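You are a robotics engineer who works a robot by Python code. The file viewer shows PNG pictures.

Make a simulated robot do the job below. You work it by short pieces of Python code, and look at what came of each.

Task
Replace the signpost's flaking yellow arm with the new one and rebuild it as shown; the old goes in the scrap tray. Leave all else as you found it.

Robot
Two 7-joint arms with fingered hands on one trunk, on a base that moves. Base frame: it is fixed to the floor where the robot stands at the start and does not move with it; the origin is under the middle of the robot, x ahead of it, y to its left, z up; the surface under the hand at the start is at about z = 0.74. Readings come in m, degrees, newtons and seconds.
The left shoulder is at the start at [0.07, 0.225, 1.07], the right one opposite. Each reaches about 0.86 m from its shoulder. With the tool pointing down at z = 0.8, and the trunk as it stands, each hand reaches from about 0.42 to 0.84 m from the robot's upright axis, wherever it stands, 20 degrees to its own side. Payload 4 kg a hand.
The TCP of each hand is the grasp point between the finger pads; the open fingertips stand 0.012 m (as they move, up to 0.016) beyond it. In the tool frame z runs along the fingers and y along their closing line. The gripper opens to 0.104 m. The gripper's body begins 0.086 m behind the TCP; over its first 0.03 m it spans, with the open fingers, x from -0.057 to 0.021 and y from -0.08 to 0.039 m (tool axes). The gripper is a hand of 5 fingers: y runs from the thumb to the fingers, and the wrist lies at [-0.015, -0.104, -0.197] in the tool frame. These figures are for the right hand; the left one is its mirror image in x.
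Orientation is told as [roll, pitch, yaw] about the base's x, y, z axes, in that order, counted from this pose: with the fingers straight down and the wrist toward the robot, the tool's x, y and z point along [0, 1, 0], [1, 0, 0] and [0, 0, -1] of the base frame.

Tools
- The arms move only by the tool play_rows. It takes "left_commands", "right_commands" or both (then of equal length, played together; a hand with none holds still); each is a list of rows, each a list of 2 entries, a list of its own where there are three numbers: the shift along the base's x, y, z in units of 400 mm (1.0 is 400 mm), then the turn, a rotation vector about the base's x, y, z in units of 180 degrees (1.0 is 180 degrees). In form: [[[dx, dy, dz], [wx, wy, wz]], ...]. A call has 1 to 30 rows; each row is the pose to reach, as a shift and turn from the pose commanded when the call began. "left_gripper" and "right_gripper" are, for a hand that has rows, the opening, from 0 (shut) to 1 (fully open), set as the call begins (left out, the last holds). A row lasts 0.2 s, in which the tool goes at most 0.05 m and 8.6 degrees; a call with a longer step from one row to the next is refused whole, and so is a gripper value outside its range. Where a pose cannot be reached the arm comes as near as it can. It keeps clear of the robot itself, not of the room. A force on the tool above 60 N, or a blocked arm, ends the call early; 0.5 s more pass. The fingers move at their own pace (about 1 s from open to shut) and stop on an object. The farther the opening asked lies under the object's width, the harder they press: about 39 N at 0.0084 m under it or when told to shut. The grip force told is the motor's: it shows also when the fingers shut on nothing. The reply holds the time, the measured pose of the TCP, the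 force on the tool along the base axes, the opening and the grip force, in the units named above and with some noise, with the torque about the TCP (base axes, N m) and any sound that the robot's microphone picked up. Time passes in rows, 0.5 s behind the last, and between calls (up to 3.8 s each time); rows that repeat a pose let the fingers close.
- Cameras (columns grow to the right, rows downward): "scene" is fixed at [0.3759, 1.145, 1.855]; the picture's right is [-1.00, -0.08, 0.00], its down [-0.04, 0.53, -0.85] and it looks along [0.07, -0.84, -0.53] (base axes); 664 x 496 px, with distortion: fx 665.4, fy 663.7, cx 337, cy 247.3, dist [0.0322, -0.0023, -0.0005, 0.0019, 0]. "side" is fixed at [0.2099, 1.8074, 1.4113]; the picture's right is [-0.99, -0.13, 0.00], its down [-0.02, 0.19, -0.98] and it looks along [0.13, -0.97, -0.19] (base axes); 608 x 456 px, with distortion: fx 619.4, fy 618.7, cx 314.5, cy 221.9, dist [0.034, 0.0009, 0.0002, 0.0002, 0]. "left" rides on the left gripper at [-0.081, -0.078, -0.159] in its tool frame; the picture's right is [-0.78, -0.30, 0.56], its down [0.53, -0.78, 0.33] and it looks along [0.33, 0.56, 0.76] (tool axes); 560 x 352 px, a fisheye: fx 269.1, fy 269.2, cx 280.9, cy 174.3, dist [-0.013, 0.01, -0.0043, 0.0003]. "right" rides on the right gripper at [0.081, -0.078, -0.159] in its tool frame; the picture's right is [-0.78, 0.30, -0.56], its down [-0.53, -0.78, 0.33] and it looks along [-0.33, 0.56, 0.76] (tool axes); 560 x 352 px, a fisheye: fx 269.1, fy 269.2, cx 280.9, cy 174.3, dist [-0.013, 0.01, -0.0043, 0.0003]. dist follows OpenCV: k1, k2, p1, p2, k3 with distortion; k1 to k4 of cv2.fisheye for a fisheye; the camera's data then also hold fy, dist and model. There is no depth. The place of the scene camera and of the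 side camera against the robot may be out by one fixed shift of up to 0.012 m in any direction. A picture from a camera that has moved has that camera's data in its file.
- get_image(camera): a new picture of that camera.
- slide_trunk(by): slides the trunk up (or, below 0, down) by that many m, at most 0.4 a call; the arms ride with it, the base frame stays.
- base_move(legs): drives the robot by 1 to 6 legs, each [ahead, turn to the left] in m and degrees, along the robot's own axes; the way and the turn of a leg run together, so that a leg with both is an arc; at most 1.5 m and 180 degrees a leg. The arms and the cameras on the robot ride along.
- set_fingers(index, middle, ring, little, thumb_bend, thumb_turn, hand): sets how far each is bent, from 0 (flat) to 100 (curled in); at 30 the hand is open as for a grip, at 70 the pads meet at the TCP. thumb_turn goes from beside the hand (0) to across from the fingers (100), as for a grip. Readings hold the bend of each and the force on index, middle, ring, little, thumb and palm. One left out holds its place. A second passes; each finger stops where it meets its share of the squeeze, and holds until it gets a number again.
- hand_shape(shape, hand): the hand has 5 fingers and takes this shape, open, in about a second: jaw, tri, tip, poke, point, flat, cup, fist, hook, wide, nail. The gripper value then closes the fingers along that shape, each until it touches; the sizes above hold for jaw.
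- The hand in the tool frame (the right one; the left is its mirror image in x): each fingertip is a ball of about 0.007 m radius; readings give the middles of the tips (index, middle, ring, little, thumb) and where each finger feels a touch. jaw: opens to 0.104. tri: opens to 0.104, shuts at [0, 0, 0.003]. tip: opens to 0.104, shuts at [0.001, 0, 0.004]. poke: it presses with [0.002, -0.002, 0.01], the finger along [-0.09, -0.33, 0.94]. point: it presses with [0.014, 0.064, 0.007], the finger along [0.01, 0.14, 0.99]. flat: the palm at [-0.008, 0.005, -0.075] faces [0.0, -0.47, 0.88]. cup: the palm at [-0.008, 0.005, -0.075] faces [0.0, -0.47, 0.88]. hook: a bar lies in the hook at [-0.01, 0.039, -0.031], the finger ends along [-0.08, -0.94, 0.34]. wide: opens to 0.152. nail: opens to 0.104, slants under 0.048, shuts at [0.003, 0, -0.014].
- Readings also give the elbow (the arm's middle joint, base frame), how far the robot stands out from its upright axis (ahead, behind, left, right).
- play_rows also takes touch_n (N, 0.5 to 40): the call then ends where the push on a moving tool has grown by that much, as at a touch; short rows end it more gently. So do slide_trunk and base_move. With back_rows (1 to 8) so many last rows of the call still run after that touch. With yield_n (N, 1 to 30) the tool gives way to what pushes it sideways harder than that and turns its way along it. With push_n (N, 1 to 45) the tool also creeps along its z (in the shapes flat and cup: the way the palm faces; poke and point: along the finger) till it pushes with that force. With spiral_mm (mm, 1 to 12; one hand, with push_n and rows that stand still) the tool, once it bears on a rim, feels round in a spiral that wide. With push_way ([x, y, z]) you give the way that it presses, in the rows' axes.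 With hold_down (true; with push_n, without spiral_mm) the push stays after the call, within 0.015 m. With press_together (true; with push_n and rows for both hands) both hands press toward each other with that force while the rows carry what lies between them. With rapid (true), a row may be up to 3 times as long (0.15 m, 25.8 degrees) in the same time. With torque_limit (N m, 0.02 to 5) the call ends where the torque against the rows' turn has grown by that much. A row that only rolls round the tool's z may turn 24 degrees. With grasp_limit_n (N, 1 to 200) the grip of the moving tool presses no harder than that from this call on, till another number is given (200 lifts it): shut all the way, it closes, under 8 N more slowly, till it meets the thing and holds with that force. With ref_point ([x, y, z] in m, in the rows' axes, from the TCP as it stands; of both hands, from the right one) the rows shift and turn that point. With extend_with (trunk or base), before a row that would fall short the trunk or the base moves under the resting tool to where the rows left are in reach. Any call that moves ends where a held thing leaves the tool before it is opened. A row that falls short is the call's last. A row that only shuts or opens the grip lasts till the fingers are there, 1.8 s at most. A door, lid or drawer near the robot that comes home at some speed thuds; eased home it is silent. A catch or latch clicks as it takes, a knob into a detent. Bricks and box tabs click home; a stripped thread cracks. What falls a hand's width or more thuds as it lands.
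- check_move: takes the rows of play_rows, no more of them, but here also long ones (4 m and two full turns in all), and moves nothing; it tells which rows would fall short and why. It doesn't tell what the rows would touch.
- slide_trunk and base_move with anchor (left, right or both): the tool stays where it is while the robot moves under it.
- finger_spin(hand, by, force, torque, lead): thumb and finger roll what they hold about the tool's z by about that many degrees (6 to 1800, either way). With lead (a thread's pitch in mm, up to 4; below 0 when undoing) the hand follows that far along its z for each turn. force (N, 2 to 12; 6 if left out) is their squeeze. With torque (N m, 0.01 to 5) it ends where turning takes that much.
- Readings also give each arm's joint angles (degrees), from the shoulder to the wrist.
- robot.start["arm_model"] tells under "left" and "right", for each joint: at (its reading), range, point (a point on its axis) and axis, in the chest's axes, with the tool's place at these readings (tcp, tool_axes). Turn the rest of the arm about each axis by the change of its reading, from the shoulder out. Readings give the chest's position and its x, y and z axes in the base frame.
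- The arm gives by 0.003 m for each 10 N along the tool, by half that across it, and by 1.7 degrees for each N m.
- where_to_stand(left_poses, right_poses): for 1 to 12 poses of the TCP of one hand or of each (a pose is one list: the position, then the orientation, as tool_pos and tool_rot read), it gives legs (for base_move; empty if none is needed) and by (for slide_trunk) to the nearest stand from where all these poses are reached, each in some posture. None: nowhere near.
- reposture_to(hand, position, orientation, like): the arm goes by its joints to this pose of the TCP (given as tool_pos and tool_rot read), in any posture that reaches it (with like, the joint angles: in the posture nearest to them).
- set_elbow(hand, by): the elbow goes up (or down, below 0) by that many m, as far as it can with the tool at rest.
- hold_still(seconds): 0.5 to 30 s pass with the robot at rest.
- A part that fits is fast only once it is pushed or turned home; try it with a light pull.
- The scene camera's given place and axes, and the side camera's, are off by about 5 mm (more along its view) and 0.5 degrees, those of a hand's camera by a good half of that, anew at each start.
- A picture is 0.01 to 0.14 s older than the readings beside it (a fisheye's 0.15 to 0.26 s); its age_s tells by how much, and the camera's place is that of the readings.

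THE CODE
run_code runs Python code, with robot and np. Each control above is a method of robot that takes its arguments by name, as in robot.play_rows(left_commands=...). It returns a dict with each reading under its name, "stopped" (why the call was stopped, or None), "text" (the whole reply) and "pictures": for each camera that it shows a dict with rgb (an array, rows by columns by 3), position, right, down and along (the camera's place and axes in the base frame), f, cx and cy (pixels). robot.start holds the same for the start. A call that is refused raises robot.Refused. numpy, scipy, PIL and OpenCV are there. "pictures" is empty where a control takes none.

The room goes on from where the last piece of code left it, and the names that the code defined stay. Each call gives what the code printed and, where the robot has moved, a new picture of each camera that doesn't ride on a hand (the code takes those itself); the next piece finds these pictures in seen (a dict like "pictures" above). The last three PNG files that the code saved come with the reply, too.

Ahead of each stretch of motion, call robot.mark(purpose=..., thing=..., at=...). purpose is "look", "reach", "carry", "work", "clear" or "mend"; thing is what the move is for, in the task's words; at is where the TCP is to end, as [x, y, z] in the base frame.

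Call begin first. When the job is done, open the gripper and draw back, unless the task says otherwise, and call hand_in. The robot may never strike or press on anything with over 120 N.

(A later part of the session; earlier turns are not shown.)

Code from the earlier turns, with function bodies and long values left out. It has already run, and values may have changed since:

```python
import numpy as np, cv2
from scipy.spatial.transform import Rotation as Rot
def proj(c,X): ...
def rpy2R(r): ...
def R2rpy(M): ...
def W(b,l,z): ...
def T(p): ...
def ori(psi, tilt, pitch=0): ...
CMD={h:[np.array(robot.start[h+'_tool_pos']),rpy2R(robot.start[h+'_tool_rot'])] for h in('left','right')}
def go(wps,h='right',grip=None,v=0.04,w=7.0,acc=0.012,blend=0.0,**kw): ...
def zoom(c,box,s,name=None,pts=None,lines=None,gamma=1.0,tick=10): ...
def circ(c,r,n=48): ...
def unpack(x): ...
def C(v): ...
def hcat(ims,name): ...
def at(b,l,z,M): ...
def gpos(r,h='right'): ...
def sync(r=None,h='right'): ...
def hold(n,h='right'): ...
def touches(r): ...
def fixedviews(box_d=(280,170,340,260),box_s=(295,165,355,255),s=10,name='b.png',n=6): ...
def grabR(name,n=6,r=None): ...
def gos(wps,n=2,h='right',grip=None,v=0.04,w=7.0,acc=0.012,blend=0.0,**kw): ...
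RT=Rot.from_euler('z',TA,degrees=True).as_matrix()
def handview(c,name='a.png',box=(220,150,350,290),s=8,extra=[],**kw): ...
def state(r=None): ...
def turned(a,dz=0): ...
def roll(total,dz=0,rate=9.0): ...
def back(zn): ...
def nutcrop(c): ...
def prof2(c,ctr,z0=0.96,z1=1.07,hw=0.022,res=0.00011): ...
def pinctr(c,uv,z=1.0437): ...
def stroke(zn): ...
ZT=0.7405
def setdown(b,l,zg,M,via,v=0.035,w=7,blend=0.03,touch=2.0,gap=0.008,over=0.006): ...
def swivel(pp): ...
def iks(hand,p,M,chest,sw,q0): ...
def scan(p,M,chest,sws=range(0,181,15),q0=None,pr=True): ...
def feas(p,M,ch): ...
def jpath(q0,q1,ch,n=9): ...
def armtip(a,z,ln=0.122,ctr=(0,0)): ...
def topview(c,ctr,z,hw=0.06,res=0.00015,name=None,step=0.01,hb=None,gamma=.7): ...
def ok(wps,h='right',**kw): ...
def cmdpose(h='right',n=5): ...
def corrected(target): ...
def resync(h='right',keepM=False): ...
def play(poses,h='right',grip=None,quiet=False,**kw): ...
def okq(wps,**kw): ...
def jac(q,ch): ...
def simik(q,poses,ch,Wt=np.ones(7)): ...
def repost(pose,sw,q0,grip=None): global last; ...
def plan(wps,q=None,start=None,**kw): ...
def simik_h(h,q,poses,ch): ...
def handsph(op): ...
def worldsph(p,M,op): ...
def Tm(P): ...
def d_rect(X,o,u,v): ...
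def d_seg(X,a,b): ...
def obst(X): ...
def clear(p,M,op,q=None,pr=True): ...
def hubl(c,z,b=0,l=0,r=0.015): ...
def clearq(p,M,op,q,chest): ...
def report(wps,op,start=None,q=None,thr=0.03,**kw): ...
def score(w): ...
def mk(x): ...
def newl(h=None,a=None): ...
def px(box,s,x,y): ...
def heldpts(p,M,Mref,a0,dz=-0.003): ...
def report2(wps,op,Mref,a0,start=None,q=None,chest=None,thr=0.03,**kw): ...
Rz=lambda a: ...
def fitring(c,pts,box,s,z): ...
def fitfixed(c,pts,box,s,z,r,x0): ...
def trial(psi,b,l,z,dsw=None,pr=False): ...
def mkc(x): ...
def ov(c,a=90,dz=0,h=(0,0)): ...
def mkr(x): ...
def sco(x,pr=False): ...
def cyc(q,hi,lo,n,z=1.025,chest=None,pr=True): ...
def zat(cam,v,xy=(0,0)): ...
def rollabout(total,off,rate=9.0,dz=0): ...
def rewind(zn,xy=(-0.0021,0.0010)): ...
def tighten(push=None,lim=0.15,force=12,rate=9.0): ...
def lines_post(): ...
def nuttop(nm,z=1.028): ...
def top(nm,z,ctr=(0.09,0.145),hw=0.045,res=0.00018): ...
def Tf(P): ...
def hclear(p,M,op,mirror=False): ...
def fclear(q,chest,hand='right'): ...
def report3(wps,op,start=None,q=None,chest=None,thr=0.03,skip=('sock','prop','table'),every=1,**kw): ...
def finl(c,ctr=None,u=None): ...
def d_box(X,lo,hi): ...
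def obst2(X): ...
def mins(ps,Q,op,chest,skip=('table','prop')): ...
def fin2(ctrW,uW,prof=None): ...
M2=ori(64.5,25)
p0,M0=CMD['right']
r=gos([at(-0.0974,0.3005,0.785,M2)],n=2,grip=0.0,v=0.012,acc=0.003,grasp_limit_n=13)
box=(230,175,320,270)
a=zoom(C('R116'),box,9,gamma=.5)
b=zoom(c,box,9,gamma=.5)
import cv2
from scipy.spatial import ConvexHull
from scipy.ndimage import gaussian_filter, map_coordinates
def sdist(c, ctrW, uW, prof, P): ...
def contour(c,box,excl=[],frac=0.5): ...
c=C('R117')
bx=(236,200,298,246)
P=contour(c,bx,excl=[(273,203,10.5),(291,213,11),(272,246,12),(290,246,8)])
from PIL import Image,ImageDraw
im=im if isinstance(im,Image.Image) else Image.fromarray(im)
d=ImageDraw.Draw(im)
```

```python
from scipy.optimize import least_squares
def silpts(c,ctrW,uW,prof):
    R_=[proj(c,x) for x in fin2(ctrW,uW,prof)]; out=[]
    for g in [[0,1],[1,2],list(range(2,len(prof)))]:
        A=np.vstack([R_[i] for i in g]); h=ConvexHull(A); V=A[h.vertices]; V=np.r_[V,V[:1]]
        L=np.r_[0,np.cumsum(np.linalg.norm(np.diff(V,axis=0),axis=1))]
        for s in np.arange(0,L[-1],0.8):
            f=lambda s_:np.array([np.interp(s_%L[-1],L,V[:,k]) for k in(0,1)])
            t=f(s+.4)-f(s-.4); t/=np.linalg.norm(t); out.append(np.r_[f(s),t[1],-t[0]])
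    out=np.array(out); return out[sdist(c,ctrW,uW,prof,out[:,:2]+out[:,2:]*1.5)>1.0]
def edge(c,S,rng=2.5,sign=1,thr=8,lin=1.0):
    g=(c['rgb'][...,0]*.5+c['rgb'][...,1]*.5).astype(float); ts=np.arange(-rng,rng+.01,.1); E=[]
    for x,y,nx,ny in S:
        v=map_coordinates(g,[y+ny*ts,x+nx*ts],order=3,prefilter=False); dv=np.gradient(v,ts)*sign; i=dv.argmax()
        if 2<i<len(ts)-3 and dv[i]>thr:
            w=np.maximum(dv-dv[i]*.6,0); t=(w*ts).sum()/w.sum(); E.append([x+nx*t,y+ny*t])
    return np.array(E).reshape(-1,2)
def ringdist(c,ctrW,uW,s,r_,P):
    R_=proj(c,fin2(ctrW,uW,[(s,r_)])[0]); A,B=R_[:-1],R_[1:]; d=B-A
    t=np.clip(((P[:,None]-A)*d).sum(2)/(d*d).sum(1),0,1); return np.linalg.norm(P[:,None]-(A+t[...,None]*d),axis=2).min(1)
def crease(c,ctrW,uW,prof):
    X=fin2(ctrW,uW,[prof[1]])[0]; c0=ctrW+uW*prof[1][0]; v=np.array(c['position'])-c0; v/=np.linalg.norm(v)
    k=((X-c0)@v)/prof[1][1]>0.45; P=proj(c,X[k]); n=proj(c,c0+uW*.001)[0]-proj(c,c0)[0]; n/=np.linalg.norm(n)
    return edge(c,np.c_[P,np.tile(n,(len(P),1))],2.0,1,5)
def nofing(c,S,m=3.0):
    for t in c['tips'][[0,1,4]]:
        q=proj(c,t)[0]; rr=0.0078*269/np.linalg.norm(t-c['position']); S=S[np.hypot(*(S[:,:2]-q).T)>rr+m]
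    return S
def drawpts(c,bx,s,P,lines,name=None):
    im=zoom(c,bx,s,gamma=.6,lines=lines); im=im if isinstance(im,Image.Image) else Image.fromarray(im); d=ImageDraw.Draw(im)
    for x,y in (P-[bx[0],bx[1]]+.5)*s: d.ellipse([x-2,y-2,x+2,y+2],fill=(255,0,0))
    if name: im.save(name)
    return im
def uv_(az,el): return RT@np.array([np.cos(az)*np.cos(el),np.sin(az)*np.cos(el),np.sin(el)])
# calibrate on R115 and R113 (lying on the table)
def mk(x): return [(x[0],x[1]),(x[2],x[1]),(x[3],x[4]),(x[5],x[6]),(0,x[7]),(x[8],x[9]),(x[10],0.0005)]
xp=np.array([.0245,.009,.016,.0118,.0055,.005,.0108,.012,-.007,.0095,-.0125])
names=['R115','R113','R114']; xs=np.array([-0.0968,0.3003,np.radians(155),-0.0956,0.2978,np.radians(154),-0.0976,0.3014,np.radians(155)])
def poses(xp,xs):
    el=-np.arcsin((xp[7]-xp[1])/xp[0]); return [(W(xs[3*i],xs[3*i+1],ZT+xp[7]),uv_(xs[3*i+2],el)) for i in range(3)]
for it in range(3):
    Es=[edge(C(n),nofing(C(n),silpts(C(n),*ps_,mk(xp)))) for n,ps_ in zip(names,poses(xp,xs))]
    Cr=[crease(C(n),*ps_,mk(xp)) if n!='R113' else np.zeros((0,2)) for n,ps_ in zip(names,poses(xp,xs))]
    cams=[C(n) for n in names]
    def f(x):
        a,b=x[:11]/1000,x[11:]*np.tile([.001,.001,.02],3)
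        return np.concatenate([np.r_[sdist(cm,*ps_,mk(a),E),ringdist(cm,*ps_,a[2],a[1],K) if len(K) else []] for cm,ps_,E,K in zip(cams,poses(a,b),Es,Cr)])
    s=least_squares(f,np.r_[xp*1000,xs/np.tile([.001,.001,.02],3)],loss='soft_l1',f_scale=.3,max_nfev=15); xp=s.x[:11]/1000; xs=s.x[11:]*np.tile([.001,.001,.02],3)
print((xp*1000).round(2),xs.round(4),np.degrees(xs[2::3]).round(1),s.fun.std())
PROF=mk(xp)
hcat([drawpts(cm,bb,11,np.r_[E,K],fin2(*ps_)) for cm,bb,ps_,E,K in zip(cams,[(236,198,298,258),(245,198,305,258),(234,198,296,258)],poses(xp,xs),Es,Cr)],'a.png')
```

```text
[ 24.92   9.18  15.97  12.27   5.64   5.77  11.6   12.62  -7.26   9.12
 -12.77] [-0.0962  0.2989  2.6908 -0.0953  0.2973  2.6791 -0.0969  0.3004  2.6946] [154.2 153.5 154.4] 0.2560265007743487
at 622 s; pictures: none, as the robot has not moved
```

```python
def fitheld(c,B0,U0,zprior=0.0036,iters=4,extra_excl=None):
    p,M=c['tcp']; x=np.r_[B0*1000,np.degrees(np.arcsin(U0[2])),np.degrees(np.arcsin(U0[1]))]
    def un(x):
        a,b=np.radians(x[3:]); return x[:3]/1000,np.array([np.sqrt(1-np.sin(a)**2-np.sin(b)**2),np.sin(b),np.sin(a)])
    for it in range(iters):
        B,U=un(x); S=nofing(c,silpts(c,p+M@B,M@U,PROF)); 
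        if extra_excl is not None: S=S[extra_excl(S)]
        E=edge(c,S); K=crease(c,p+M@B,M@U,PROF)
        def f(x):
            B,U=un(x); return np.r_[sdist(c,p+M@B,M@U,PROF,E),ringdist(c,p+M@B,M@U,*PROF[1],K) if len(K) else [],(x[2]-zprior*1000)*1.0]
        s=least_squares(f,x,loss='soft_l1',f_scale=.3); x=s.x
    B,U=un(x); return B,U,x,s.fun.std(),np.r_[E,K]
ims=[]
for n in('R115','R116','R117'):
    c=C(n); B,U,x,sd,E=fitheld(c,np.array([-0.0003,0,0.0036]),np.array([.84,-.03,.54])); print(n,x.round(2),U.round(3),round(sd,2)); p,M=c['tcp']
    ims.append(drawpts(c,(236,198,298,250),9,E,fin2(p+M@B,M@U)))
BT,UT=B,U
hcat(ims,'a.png')
```

```text
R115 [-1.4  -0.61  3.41 32.6  -0.22] [ 0.842 -0.004  0.539] 0.26
R116 [-0.66 -0.37  5.01 30.8  -1.57] [ 0.859 -0.027  0.512] 0.28
R117 [-1.11 -0.11  3.72 35.07 -3.85] [ 0.816 -0.067  0.575] 0.31
at 622 s; pictures: a.png
```

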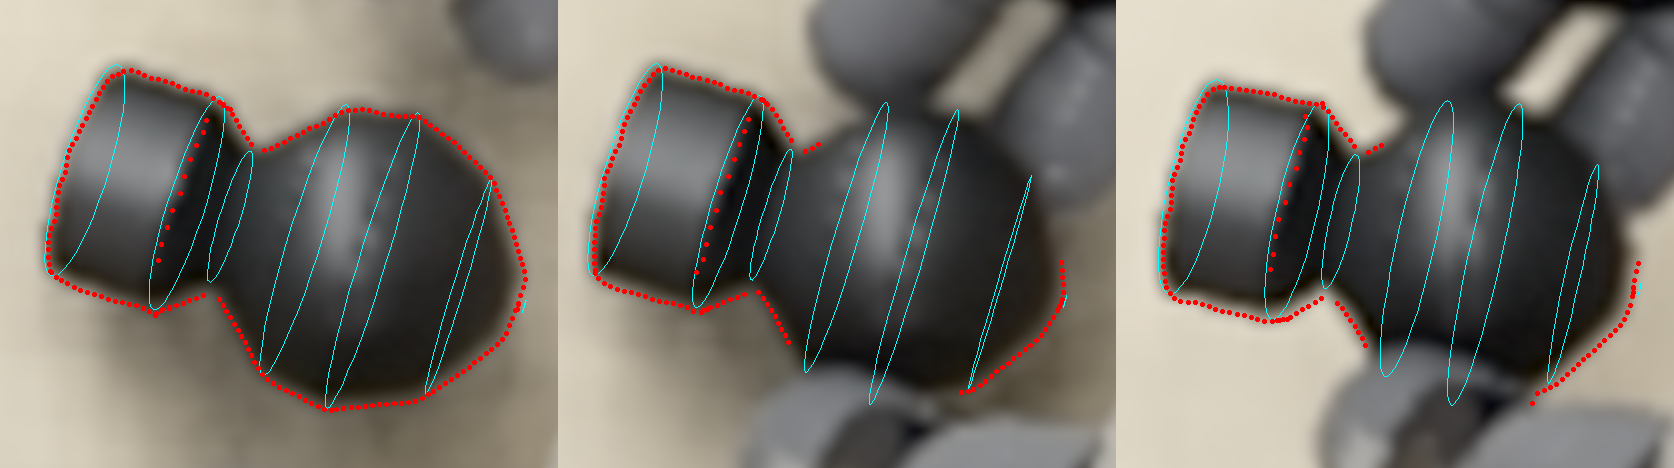

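```python
def align(M,U,d=np.array([0,0,-1.])):
    a=M@U; v=np.cross(a,d); return Rot.from_rotvec(v/np.linalg.norm(v)*np.arctan2(np.linalg.norm(v),a@d)).as_matrix()@M
LM=PROF[0][0]
def atm(b,l,z,M): return (W(b,l,z)-M@(BT+UT*LM),M)
M3=align(ori(50,-55),UT); print(R2rpy(M3),M3@UT)
w3=[at(-0.098,0.298,0.85,ori(62,18)),at(-0.09,0.27,0.97,ori(57,-5)),at(-0.05,0.16,1.075,ori(52,-35)),atm(-0.006,0.02,1.075,M3),atm(-0.001,0,1.066,M3),atm(-0.001,0,1.056,M3)]
Q=report3(w3+[atm(-0.001,0,1.034,M3)],0.02,v=0.03,w=6.5,acc=0.007,blend=0.015,skip=('table','prop'),thr=0.04)
print(ok(w3+[atm(-0.001,0,1.034,M3)]))
```

```text
[-54.8377  -3.8501  28.9945] [ 0.  0. -1.]
[-0.097  0.3    0.792] [ 44  19 -75  58  92 -34 -20] {'blue': (0.0283, 24)} fore {'blue': 0.0291}
[-0.098  0.3    0.805] [ 46  21 -77  63  87 -33 -12] {'blue': (0.0385, 24)} fore {'blue': 0.0394}
[-0.098  0.299  0.826] [ 49  24 -80  70  79 -32  -1] {} fore {}
[-0.098  0.297  0.853] [ 51  26 -82  78  68 -34  12] {} fore {}
[-0.096  0.291  0.882] [ 53  29 -82  86  55 -40  25] {} fore {}
[-0.094  0.284  0.91 ] [ 55  30 -81  93  46 -47  32] {} fore {}
[-0.092  0.277  0.939] [ 57  31 -81  99  41 -55  37] {} fore {}
[-0.09   0.269  0.967] [ 60  31 -81 105  37 -62  41] {} fore {}
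[-0.083  0.251  0.988] [ 62  33 -82 109  34 -69  42] {} fore {}
[-0.075  0.23   1.008] [ 64  34 -82 113  32 -74  42] {} fore {}
[-0.068  0.209  1.028] [ 67  36 -83 116  30 -80  41] {} fore {}
[-0.06   0.188  1.048] [ 69  37 -84 120  28 -85  41] {} fore {}
[-0.053  0.167  1.068] [ 71  39 -85 122  26 -89  39] {} fore {}
[-0.044  0.142  1.078] [ 72  42 -86 125  23 -91  38] {} fore {}
[-0.036  0.114  1.083] [ 72  46 -88 128  19 -91  37] {} fore {}
[-0.027  0.086  1.088] [ 72  50 -90 130  15 -91  36] {} fore {}
[-0.018  0.058  1.093] [ 72  55 -91 132  11 -90  35] {} fore {}
[-0.01   0.03   1.098] [ 72  59 -93 133   6 -89  34] {} fore {}
[-0.003  0.007  1.092] [ 71  63 -94 133   3 -85  34] {'post': (0.0394, 0)} fore {}
[-0.002  0.001  1.077] [ 69  64 -95 132   1 -84  36] {'post': (0.0235, 0), 'stack': (0.0333, 0)} fore {}
[-0.002  0.001  1.064] [ 68  63 -96 131  -1 -83  37] {'post': (0.0136, 0), 'stack': (0.0216, 0)} fore {}
[-0.002  0.001  1.058] [ 67  63 -97 131  -2 -83  37] {'post': (0.0101, 0), 'stack': (0.0164, 0)} fore {}
margin [ 98.  42.  50.  11.  72.  24. 130.] rows 22 sw -94
True
at 622 s; pictures: scene, side
```

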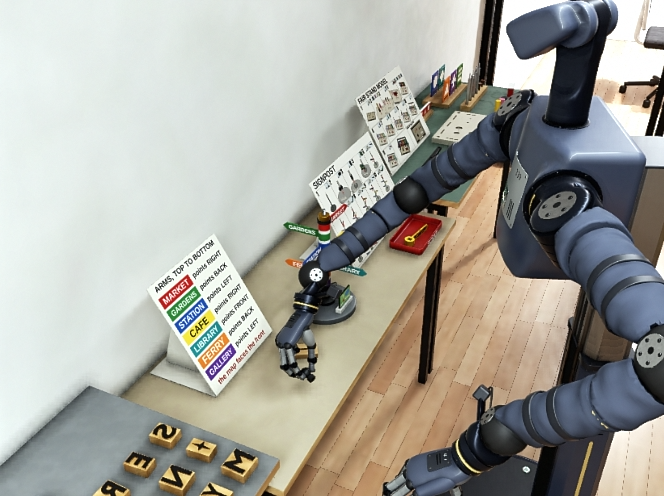

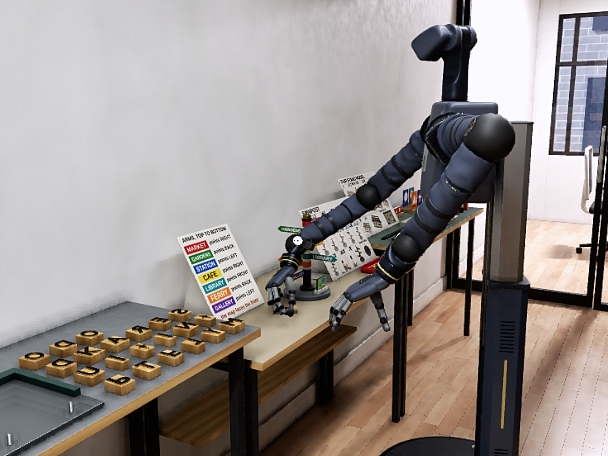

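```python
r=gos(w3,n=2,v=0.03,w=6.5,acc=0.007,blend=0.012); touches(r); print(gpos(r))
c=grabR('R118'); p,M=c['tcp']
stud=[circ(W(-0.001,0,z),0.004) if False else np.array([W(-0.001+.004*np.cos(t),.004*np.sin(t),z) for t in np.linspace(0,2*np.pi,33)]) for z in(1.0437,1.028)]
zoom(c,(170,160,320,280),7,'a.png',gamma=.6,lines=fin2(p+M@BT,M@UT)+stud)
fixedviews(box_d=(286,190,326,235),box_s=(303,185,343,230),s=18,n=12)
```

```text
t 626.6 stop None | T [-0.0027  0.001   1.0831] rot [-54.5, -3.8, 28.6] F [0.9, 0.5, -0.6] tq [-0.02, -0.01, 0.0] open 0.0152 grip 13.5 ff [6.5, 5.1, 0.1, 0.0, 12.7, 0.0] q [68.4, 64.1, -93.6, 132.4, 1.5, -83.9, 34.7] elbow [-0.198 -0.291  1.262]
right_touch [[0.0066, 0.0108, 0.003], [-0.0076, 0.0097, 0.003], None, None, [-0.0009, -0.0135, 0.0031]]
[-0.0008 -0.0005  1.0814]
at 627 s; pictures: scene, side, a.png, b.png
```

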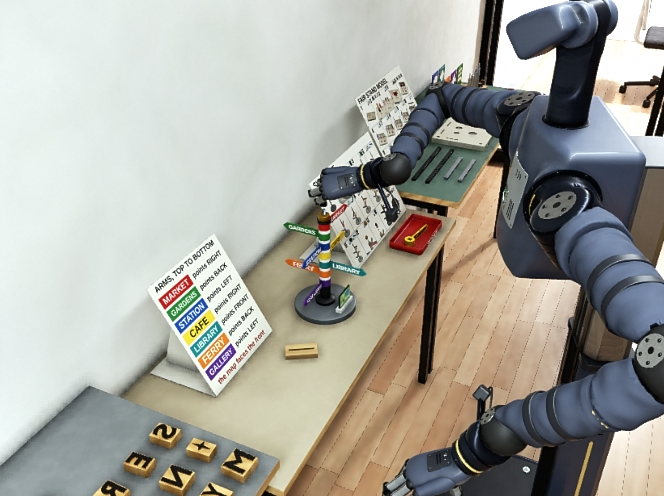

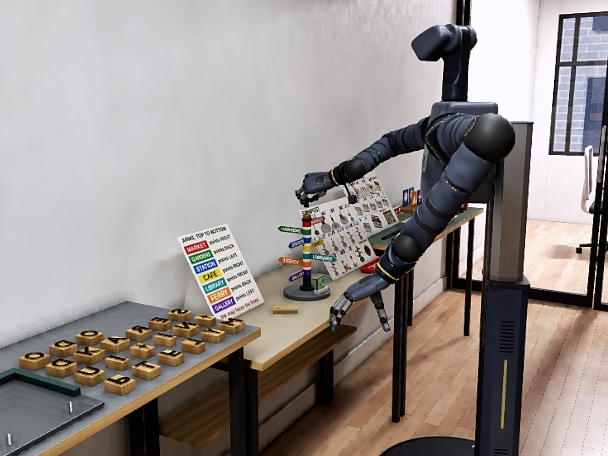

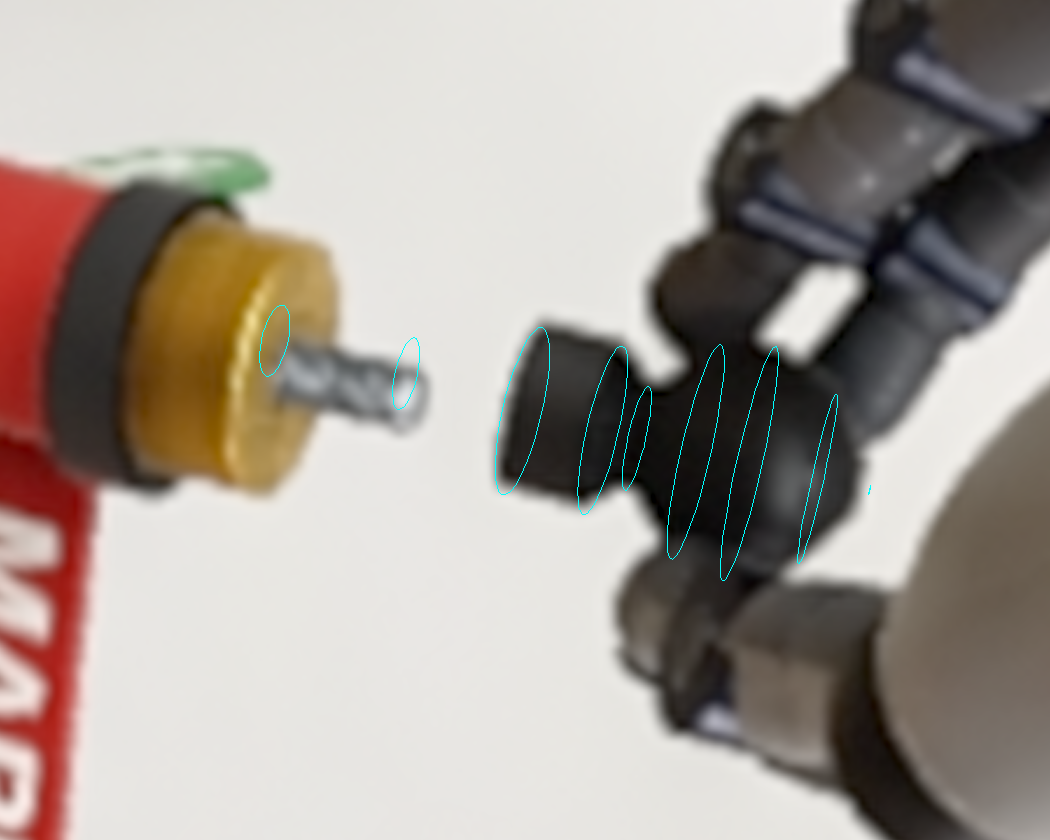

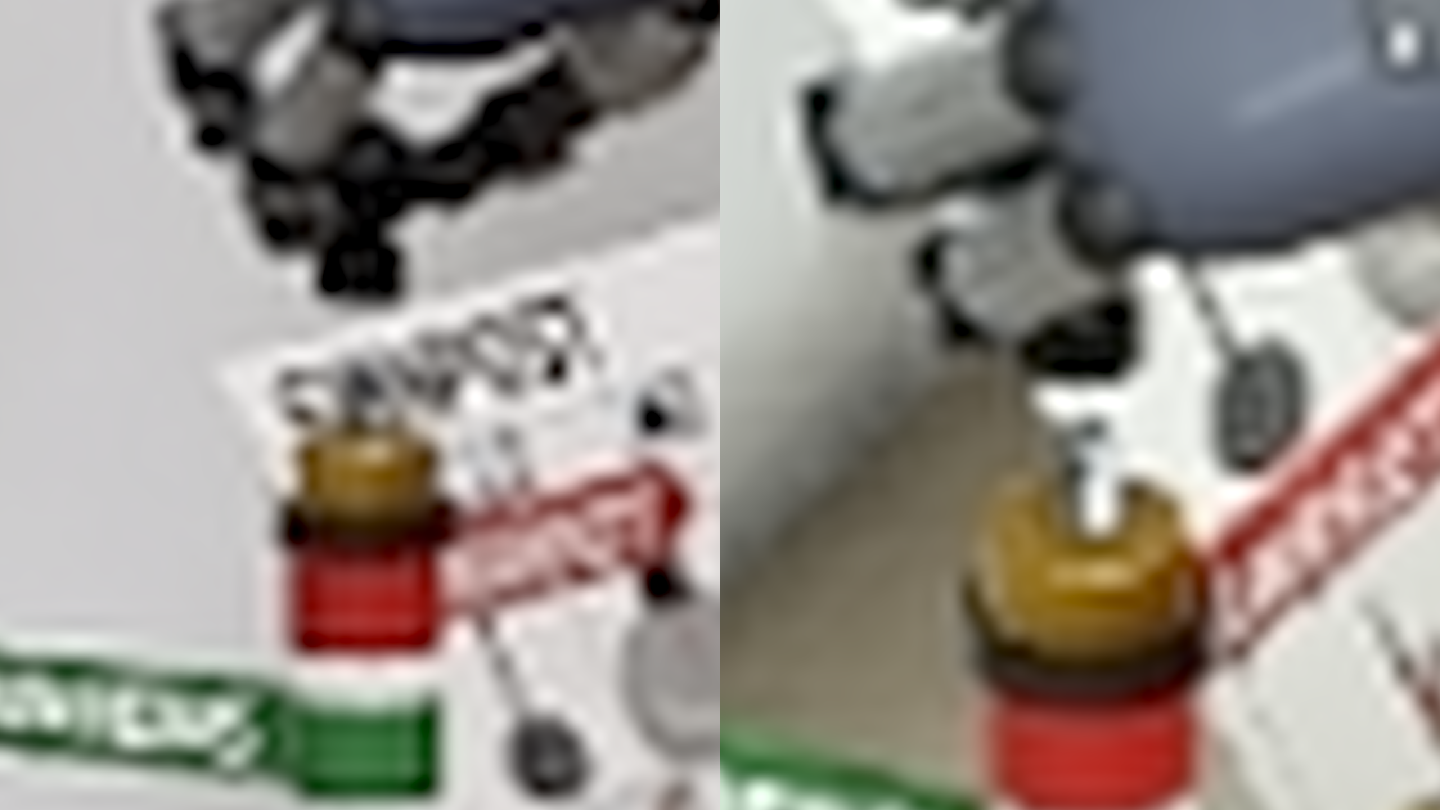

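```python
c=C('R118'); p,M=c['tcp']
B,U,x,sd,E=fitheld(c,BT,UT); print(x.round(2),U.round(3),sd,'world axis',(RT.T@M@U).round(3))
mouth=p+M@(B+U*LM); print('mouth',T(mouth).round(4),'cam',T(c['position']).round(3))
bx=(185,185,298,245)
drawpts(c,bx,13,E,fin2(p+M@B,M@U),'a.png')
D=C('Dn'); S=C('Sn')
np.set_printoptions(linewidth=200)
g=D['rgb'].mean(2); print('side cols 300..312'); 
for y in range(201,228): print(y,g[y,299:314].round().astype(int))
print(proj(D,[mouth,W(-0.001,0,1.0437),W(-0.001,0,1.021),W(-0.001,0,0.995),W(-0.001,0,0.967)]))
```

```text
[-1.2   0.02  3.7  34.86 -2.08] [ 0.82  -0.036  0.572] 0.3064598572165699 world axis [ 0.011  0.03  -0.999]
mouth [ 0.0005 -0.0006  1.057 ] cam [-0.188  0.056  1.104]
side cols 300..312
201 [146  29  39  41  33  48   2   1   0   0   2   5   1  23 119]
202 [184  76  11  20  12  31  16   1   0  16 115 152 102 155 168]
203 [194 123   2   0   3  23   2   0   4 106 187 172 167 166 154]
204 [187 179  89  59  64   9   0   1   0  23 158 164 160 158 152]
205 [182 187 181 187 176   4   0   5   0  15 143 165 157 154 148]
206 [181 180 179 183 171   4   0   0   0  15 137 160 151 180 189]
207 [180 179 177 177 180 141 102  83  79 108 193 211 220 224 220]
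208 [181 178 175 174 174 177 182 205 220 237 222 199 207 155  77]
209 [177 179 185 190 189 210 218 218 195 213 147  87  95  82 175]
210 [198 209 217 221 226 205 153 125 140 107 144 105 123  93 122]
211 [225 222 200  78 102 116  97  35  82  98  57  82  54 154 143]
212 [203 219 182 129 192 194  86  44  58 118  90  71  67 232 225]
213 [188 215 224 104  49 137  87  55 129  97 161 141 142 206 219]
214 [181 198 223 209 116  86  54  35  69  63 116 171 212 193 186]
215 [181 178 208 180  53  61  78 101 131  76  54  65 175 157 181]
216 [182 180 204 188  54  55  65  72  66  46  34  48 178 196 178]
217 [182 183 167 188  54  51  59  64  50  42  36  62 179 211 122]
218 [184 188 154  55  38  39  47  55  43  34  29  20  41 137 109]
219 [183 190 143  13   8  11  15  19  15  12  10   7  20  60  61]
220 [184 189 142  16   6  10  14  15  11   9   8   7  32  96 115]
221 [183 186 194  93  33  27  22  25  22  21  30  36 151 148 122]
222 [182 183 195 102  35  46  53  57  54  54  48  42 155 163 142]
223 [181 181 192 101  35  46  54  58  56  53  48  44 120 128 108]
224 [180 180 192 100  35  46  55  60  56  54  48  42  78  93  83]
225 [180 180 191  98  31  43  51  55  52  50  42  40 161 202  80]
226 [183 183 188 120  33  39  46  46  45  48  42  79 197 219 152]
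227 [175 176 182 180 189 190 203 189 181 209 205 205 208 207 179]
[[305.5457 206.491 ]
 [305.8566 210.2927]
 [305.8959 216.6571]
 [305.9406 223.9161]
 [305.9885 231.6976]]
at 627 s; pictures: a.png
```

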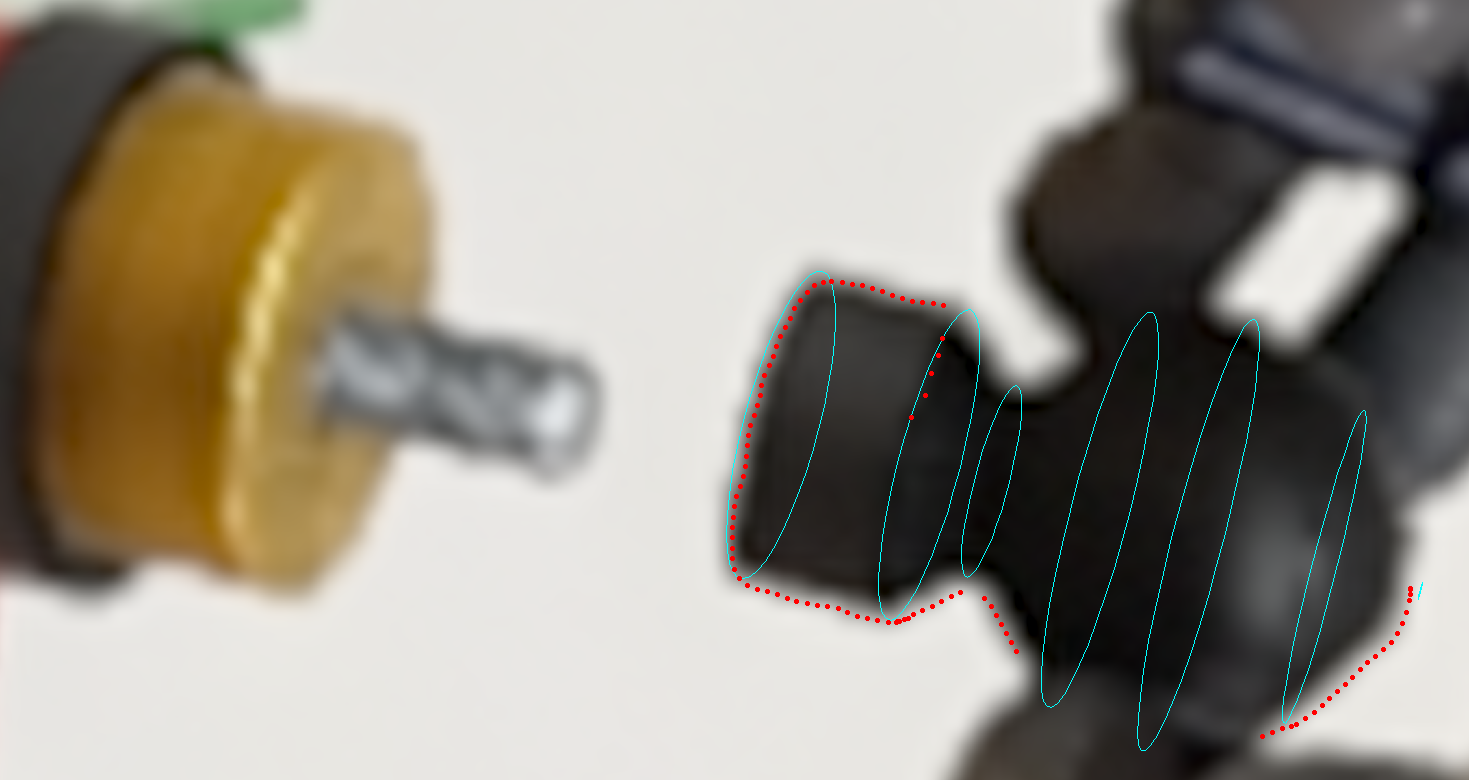

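```python
def axisfit(c,b0_,l0_,segs,rng=3.0):
    # lateral offset (m) of a vertical cylinder's axis from (b0,l0), seen in c; segs: (z0,z1,r)
    v=W(b0_,l0_,1.04)-c['position']; v[2]=0; v/=np.linalg.norm(v); lat=np.array([-v[1],v[0],0]); out=[]
    for z0,z1,r_ in segs:
        res=[]
        for sg in(1,-1):
            o=[]
            for z in np.linspace(z0,z1,8):
                X=W(b0_,l0_,z)+lat*sg*r_; a=proj(c,X)[0]; n=proj(c,X+lat*sg*0.001)[0]-a; k=np.linalg.norm(n); n/=k
                E=edge(c,np.array([np.r_[a,n]]),rng,1,5)
                if len(E): o.append(sg*(r_+((E[0]-a)@n)/k*0.001))
            res.append(np.median(o) if o else np.nan)
        out.append((round(np.mean(res)*1000,2),round((res[0]-res[1])*500,2)))
    return out,RT.T@lat
o,lat=axisfit(c,-0.0016,-0.002,[(1.036,1.042,0.0035),(1.019,1.026,0.0135)]); print(o,lat)
o2,_=axisfit(c,-0.0016+0.002*lat[0],-0.002+0.002*lat[1],[(1.059,1.064,0.009)]); print(o2)
g=S['rgb'].mean(2)
for y in range(200,228): print(y,g[y,315:332].round().astype(int))
print(proj(S,[mouth,W(-0.001,0,1.0437),W(-0.001,0,1.021),W(-0.001,0,0.995)]))
```

```text
[(np.float64(-0.55), np.float64(3.58)), (np.float64(-0.63), np.float64(14.44))] [0.2969 0.9549 0.    ]
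[(np.float64(-0.18), np.float64(9.14))]
200 [ 14 108 105  85  90  97  98  99  70  37  31 110 239 224  84 140 178]
201 [ 39  92  99 104 104  95  94  99 105  78  48 112 224 240 164 146 241]
202 [ 55  34 109 109  99  97  95  78  53  20   2  51 189 236 216  90 192]
203 [ 58   3  23  71  88  85  35  14  27  16   0  41 182 234 238 166 146]
204 [ 58  16  17  28  52  17   4   3   5   7   2  42 184 234 231 199  95]
205 [ 74  57  59  48  53  12   5   1   1   0   1  59 192 232 231 243 123]
206 [ 66  57  54  53  57  41  50  43  36  41  57 173 229 231 231 213  98]
207 [ 49  50  53  53  58  69 195 246 222 246 245 240 230 227 232 181  61]
208 [ 54  55  57  58  63  60 127 209 195 179 234 231 226 226 233 178  59]
209 [ 53  56  62  65  67  64  77  85  78  74 200 231 227 227 234 180  55]
210 [ 59  64  68  68  68  66  76  62 108 179 199 232 230 228 232 193  70]
211 [ 63  67  70  67  68  70  75  54  55 189 211 220 234 235 233 236 122]
212 [ 68  70  70  70  85  83  61  46  85 233 148  59 111 189 232 237 242]
213 [ 69  70  70  74  76  66  53  60  97 250 148  45  58  79 194 238 239]
214 [ 70  72  72  77  77  76  54  64  90 217 125  56  70  71 175 240 174]
215 [ 76  76  78  88  71  80  67  58  51  71  58  70  81  74 112 180  83]
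216 [76 77 82 97 78 78 72 72 65 68 74 76 89 54 41 72 56]
217 [ 81  80  58  93  79  70  76 104 105 129 124  90  46  38  46  36 120]
218 [ 85  83  29  90  76  70  66  64  58  54  49  45  40  37  51  28 134]
219 [ 87  90  30  50  72  62  63  62  60  55  48  42  35  34  46  30 128]
220 [ 89  91  53  24  63  60  60  54  53  48  41  37  31  25  12  44 133]
221 [88 93 61 16 12 14 36 39 39 34 28 22 12  8  5 39 92]
222 [ 90  92  60  20  18  16  13  13  15  12  10  11  10  10   4  35 116]
223 [ 92  96  91  41  19  20  20  20  19  18  17  13  11  10  23 117 210]
224 [ 97  95 106  82  40  26  25  24  23  22  20  19  20  30  67 161 212]
225 [103 104 111  84  60  61  60  56  53  51  50  54  59  55  62 140 201]
226 [107 110 112  84  59  59  64  68  69  68  64  61  60  53  59 116 152]
227 [108 112 115  87  59  60  65  68  68  67  65  62  60  54  61 121 123]
[[322.6166 204.2977]
 [323.1074 209.1659]
 [323.218  217.0018]
 [323.3432 225.8392]]
at 627 s; pictures: none, as the robot has not moved
```

```python
BT,UT=B,U
def nudge(db,dl,dz,Mmeas=None,pose=None):
    p0,M0=pose or CMD['right']; m=p0+M0@(BT+UT*LM)
    M1=M0 if Mmeas is None else align(Mmeas,UT)@Mmeas.T@M0
    return (m+RT@np.array([db,dl,dz])-M1@(BT+UT*LM),M1)
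def mouthT(r): 
    return T(np.array(r['right_tool_pos'])+rpy2R(r['right_tool_rot'])@(BT+UT*LM))
tgt=nudge(-0.0003,-0.0024,-0.0098,M)
r=gos([tgt],n=2,v=0.004,acc=0.003,touch_n=2.0); print(mouthT(r))
def look(name):
    global c,p,M,B,U
    c=grabR(name); p,M=c['tcp']; B,U,x,sd,E=fitheld(c,BT,UT,extra_excl=lambda S:np.abs(S[:,3])>0.5); m=T(p+M@(B+U*LM))
    print('held',x.round(2),'axis',(RT.T@M@U).round(3),'mouth',m.round(4))
    print('nut',axisfit(c,-0.0016,-0.002,[(1.019,1.026,0.0143)])[0],'socket',axisfit(c,-0.0016,-0.002,[(m[2]+0.002,m[2]+0.007,0.009)])[0])
    zoom(c,(195,185,300,245),13,'a.png',gamma=.6)
look('R119')
fixedviews(box_d=(286,190,326,235),box_s=(303,185,343,230),s=18,n=12)
```

```text
t 628.0 stop None | T [-0.0041  0.0016  1.0728] rot [-55.4, -2.2, 28.5] F [-0.6, 0.2, -1.1] tq [0.02, 0.01, 0.02] open 0.0152 grip 12.9 ff [6.5, 5.1, 0.0, 0.1, 12.7, 0.1] q [67.7, 63.2, -94.1, 131.5, 1.3, -84.5, 33.9] elbow [-0.198 -0.285  1.26 ]
[-0.0011 -0.0009  1.0468]
held [-1.1  -0.04  3.47 35.28 -1.94] axis [ 0.012 -0.005 -1.   ] mouth [-0.0011 -0.0008  1.0468]
nut [(np.float64(0.49), np.float64(14.5))] socket [(np.float64(1.28), np.float64(9.22))]
at 628 s; pictures: scene, side, a.png, b.png
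```

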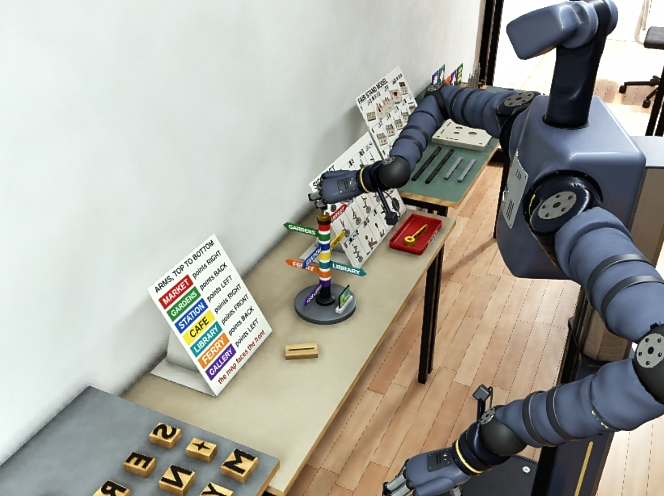

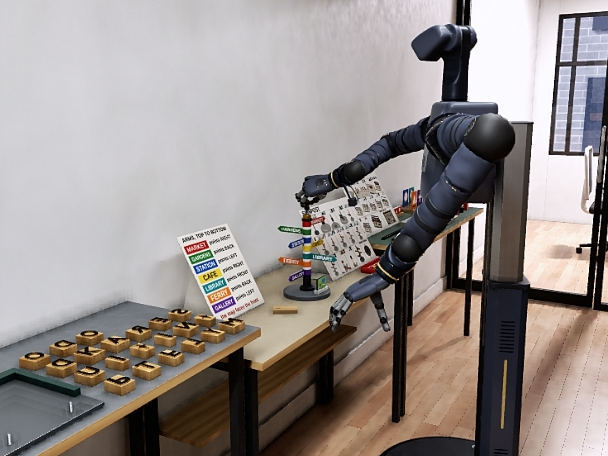

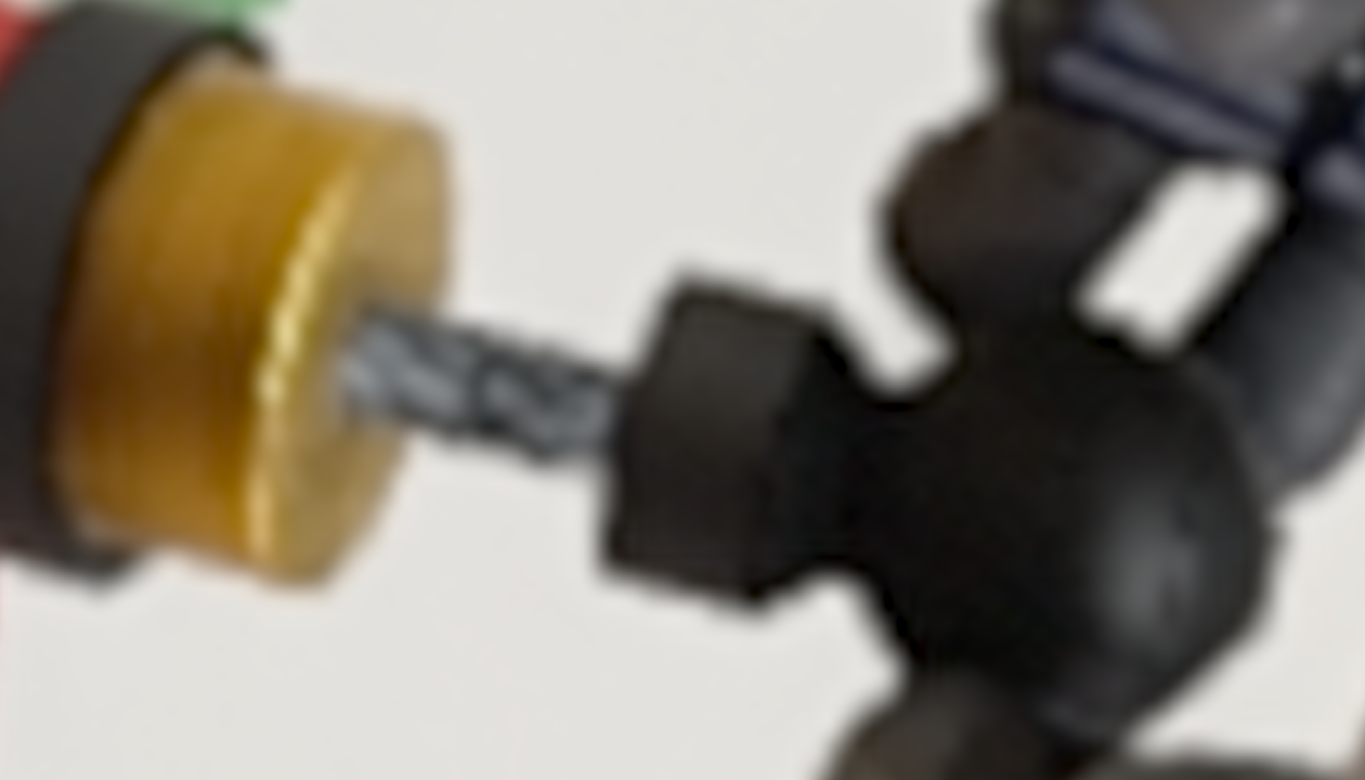

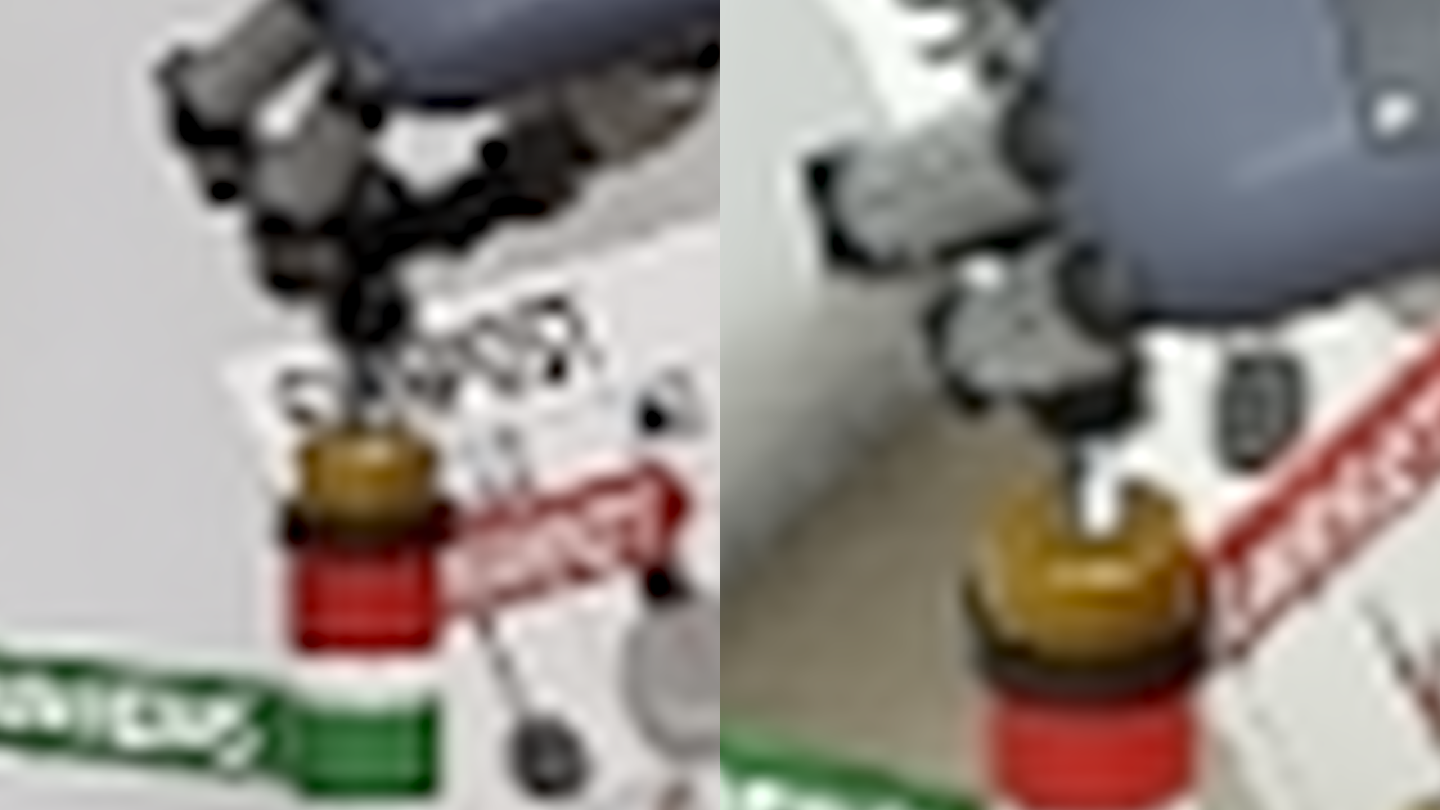

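```python
robot.mark(purpose='work',thing='press the finial onto the stud',at=nudge(-0.0002,-0.0007,-0.012)[0].tolist())
r=go([nudge(-0.0002,-0.0007,-0.0015),nudge(-0.0002,-0.0007,-0.014)],v=0.0012,acc=0.002,touch_n=3.0); touches(r); print(mouthT(r))
look('R120')
```

```text
t 629.5 stop stopped in row 5 (right hand): the force on the tool changed by as much as was asked; the commanded pose now lies on the row's line, as far along as the tool got | T [-0.0039 -0.0002  1.0704] rot [-55.4, -2.2, 28.6] F [0.4, -0.4, -0.5] tq [-0.03, -0.02, -0.04] open 0.0156 grip 12.9 ff [6.3, 6.4, 0.0, 0.0, 12.7, 0.1] q [67.2, 63.1, -94.2, 131.4, 0.7, -84.4, 34.1] elbow [-0.2   -0.282  1.256]
right_touch [[0.0056, 0.0102, 0.0035], [-0.0072, 0.0098, 0.0031], None, None, [-0.001, -0.0132, 0.0031]]
[-0.0008 -0.0026  1.0444]
held [-1.67  0.15  3.49 34.27 -1.69] axis [ 0.002  0.01  -1.   ] mouth [-0.0008 -0.0023  1.0449]
nut [(np.float64(-0.76), np.float64(14.44))] socket [(np.float64(-0.05), np.float64(9.17))]
at 629 s; pictures: scene, side, a.png
```

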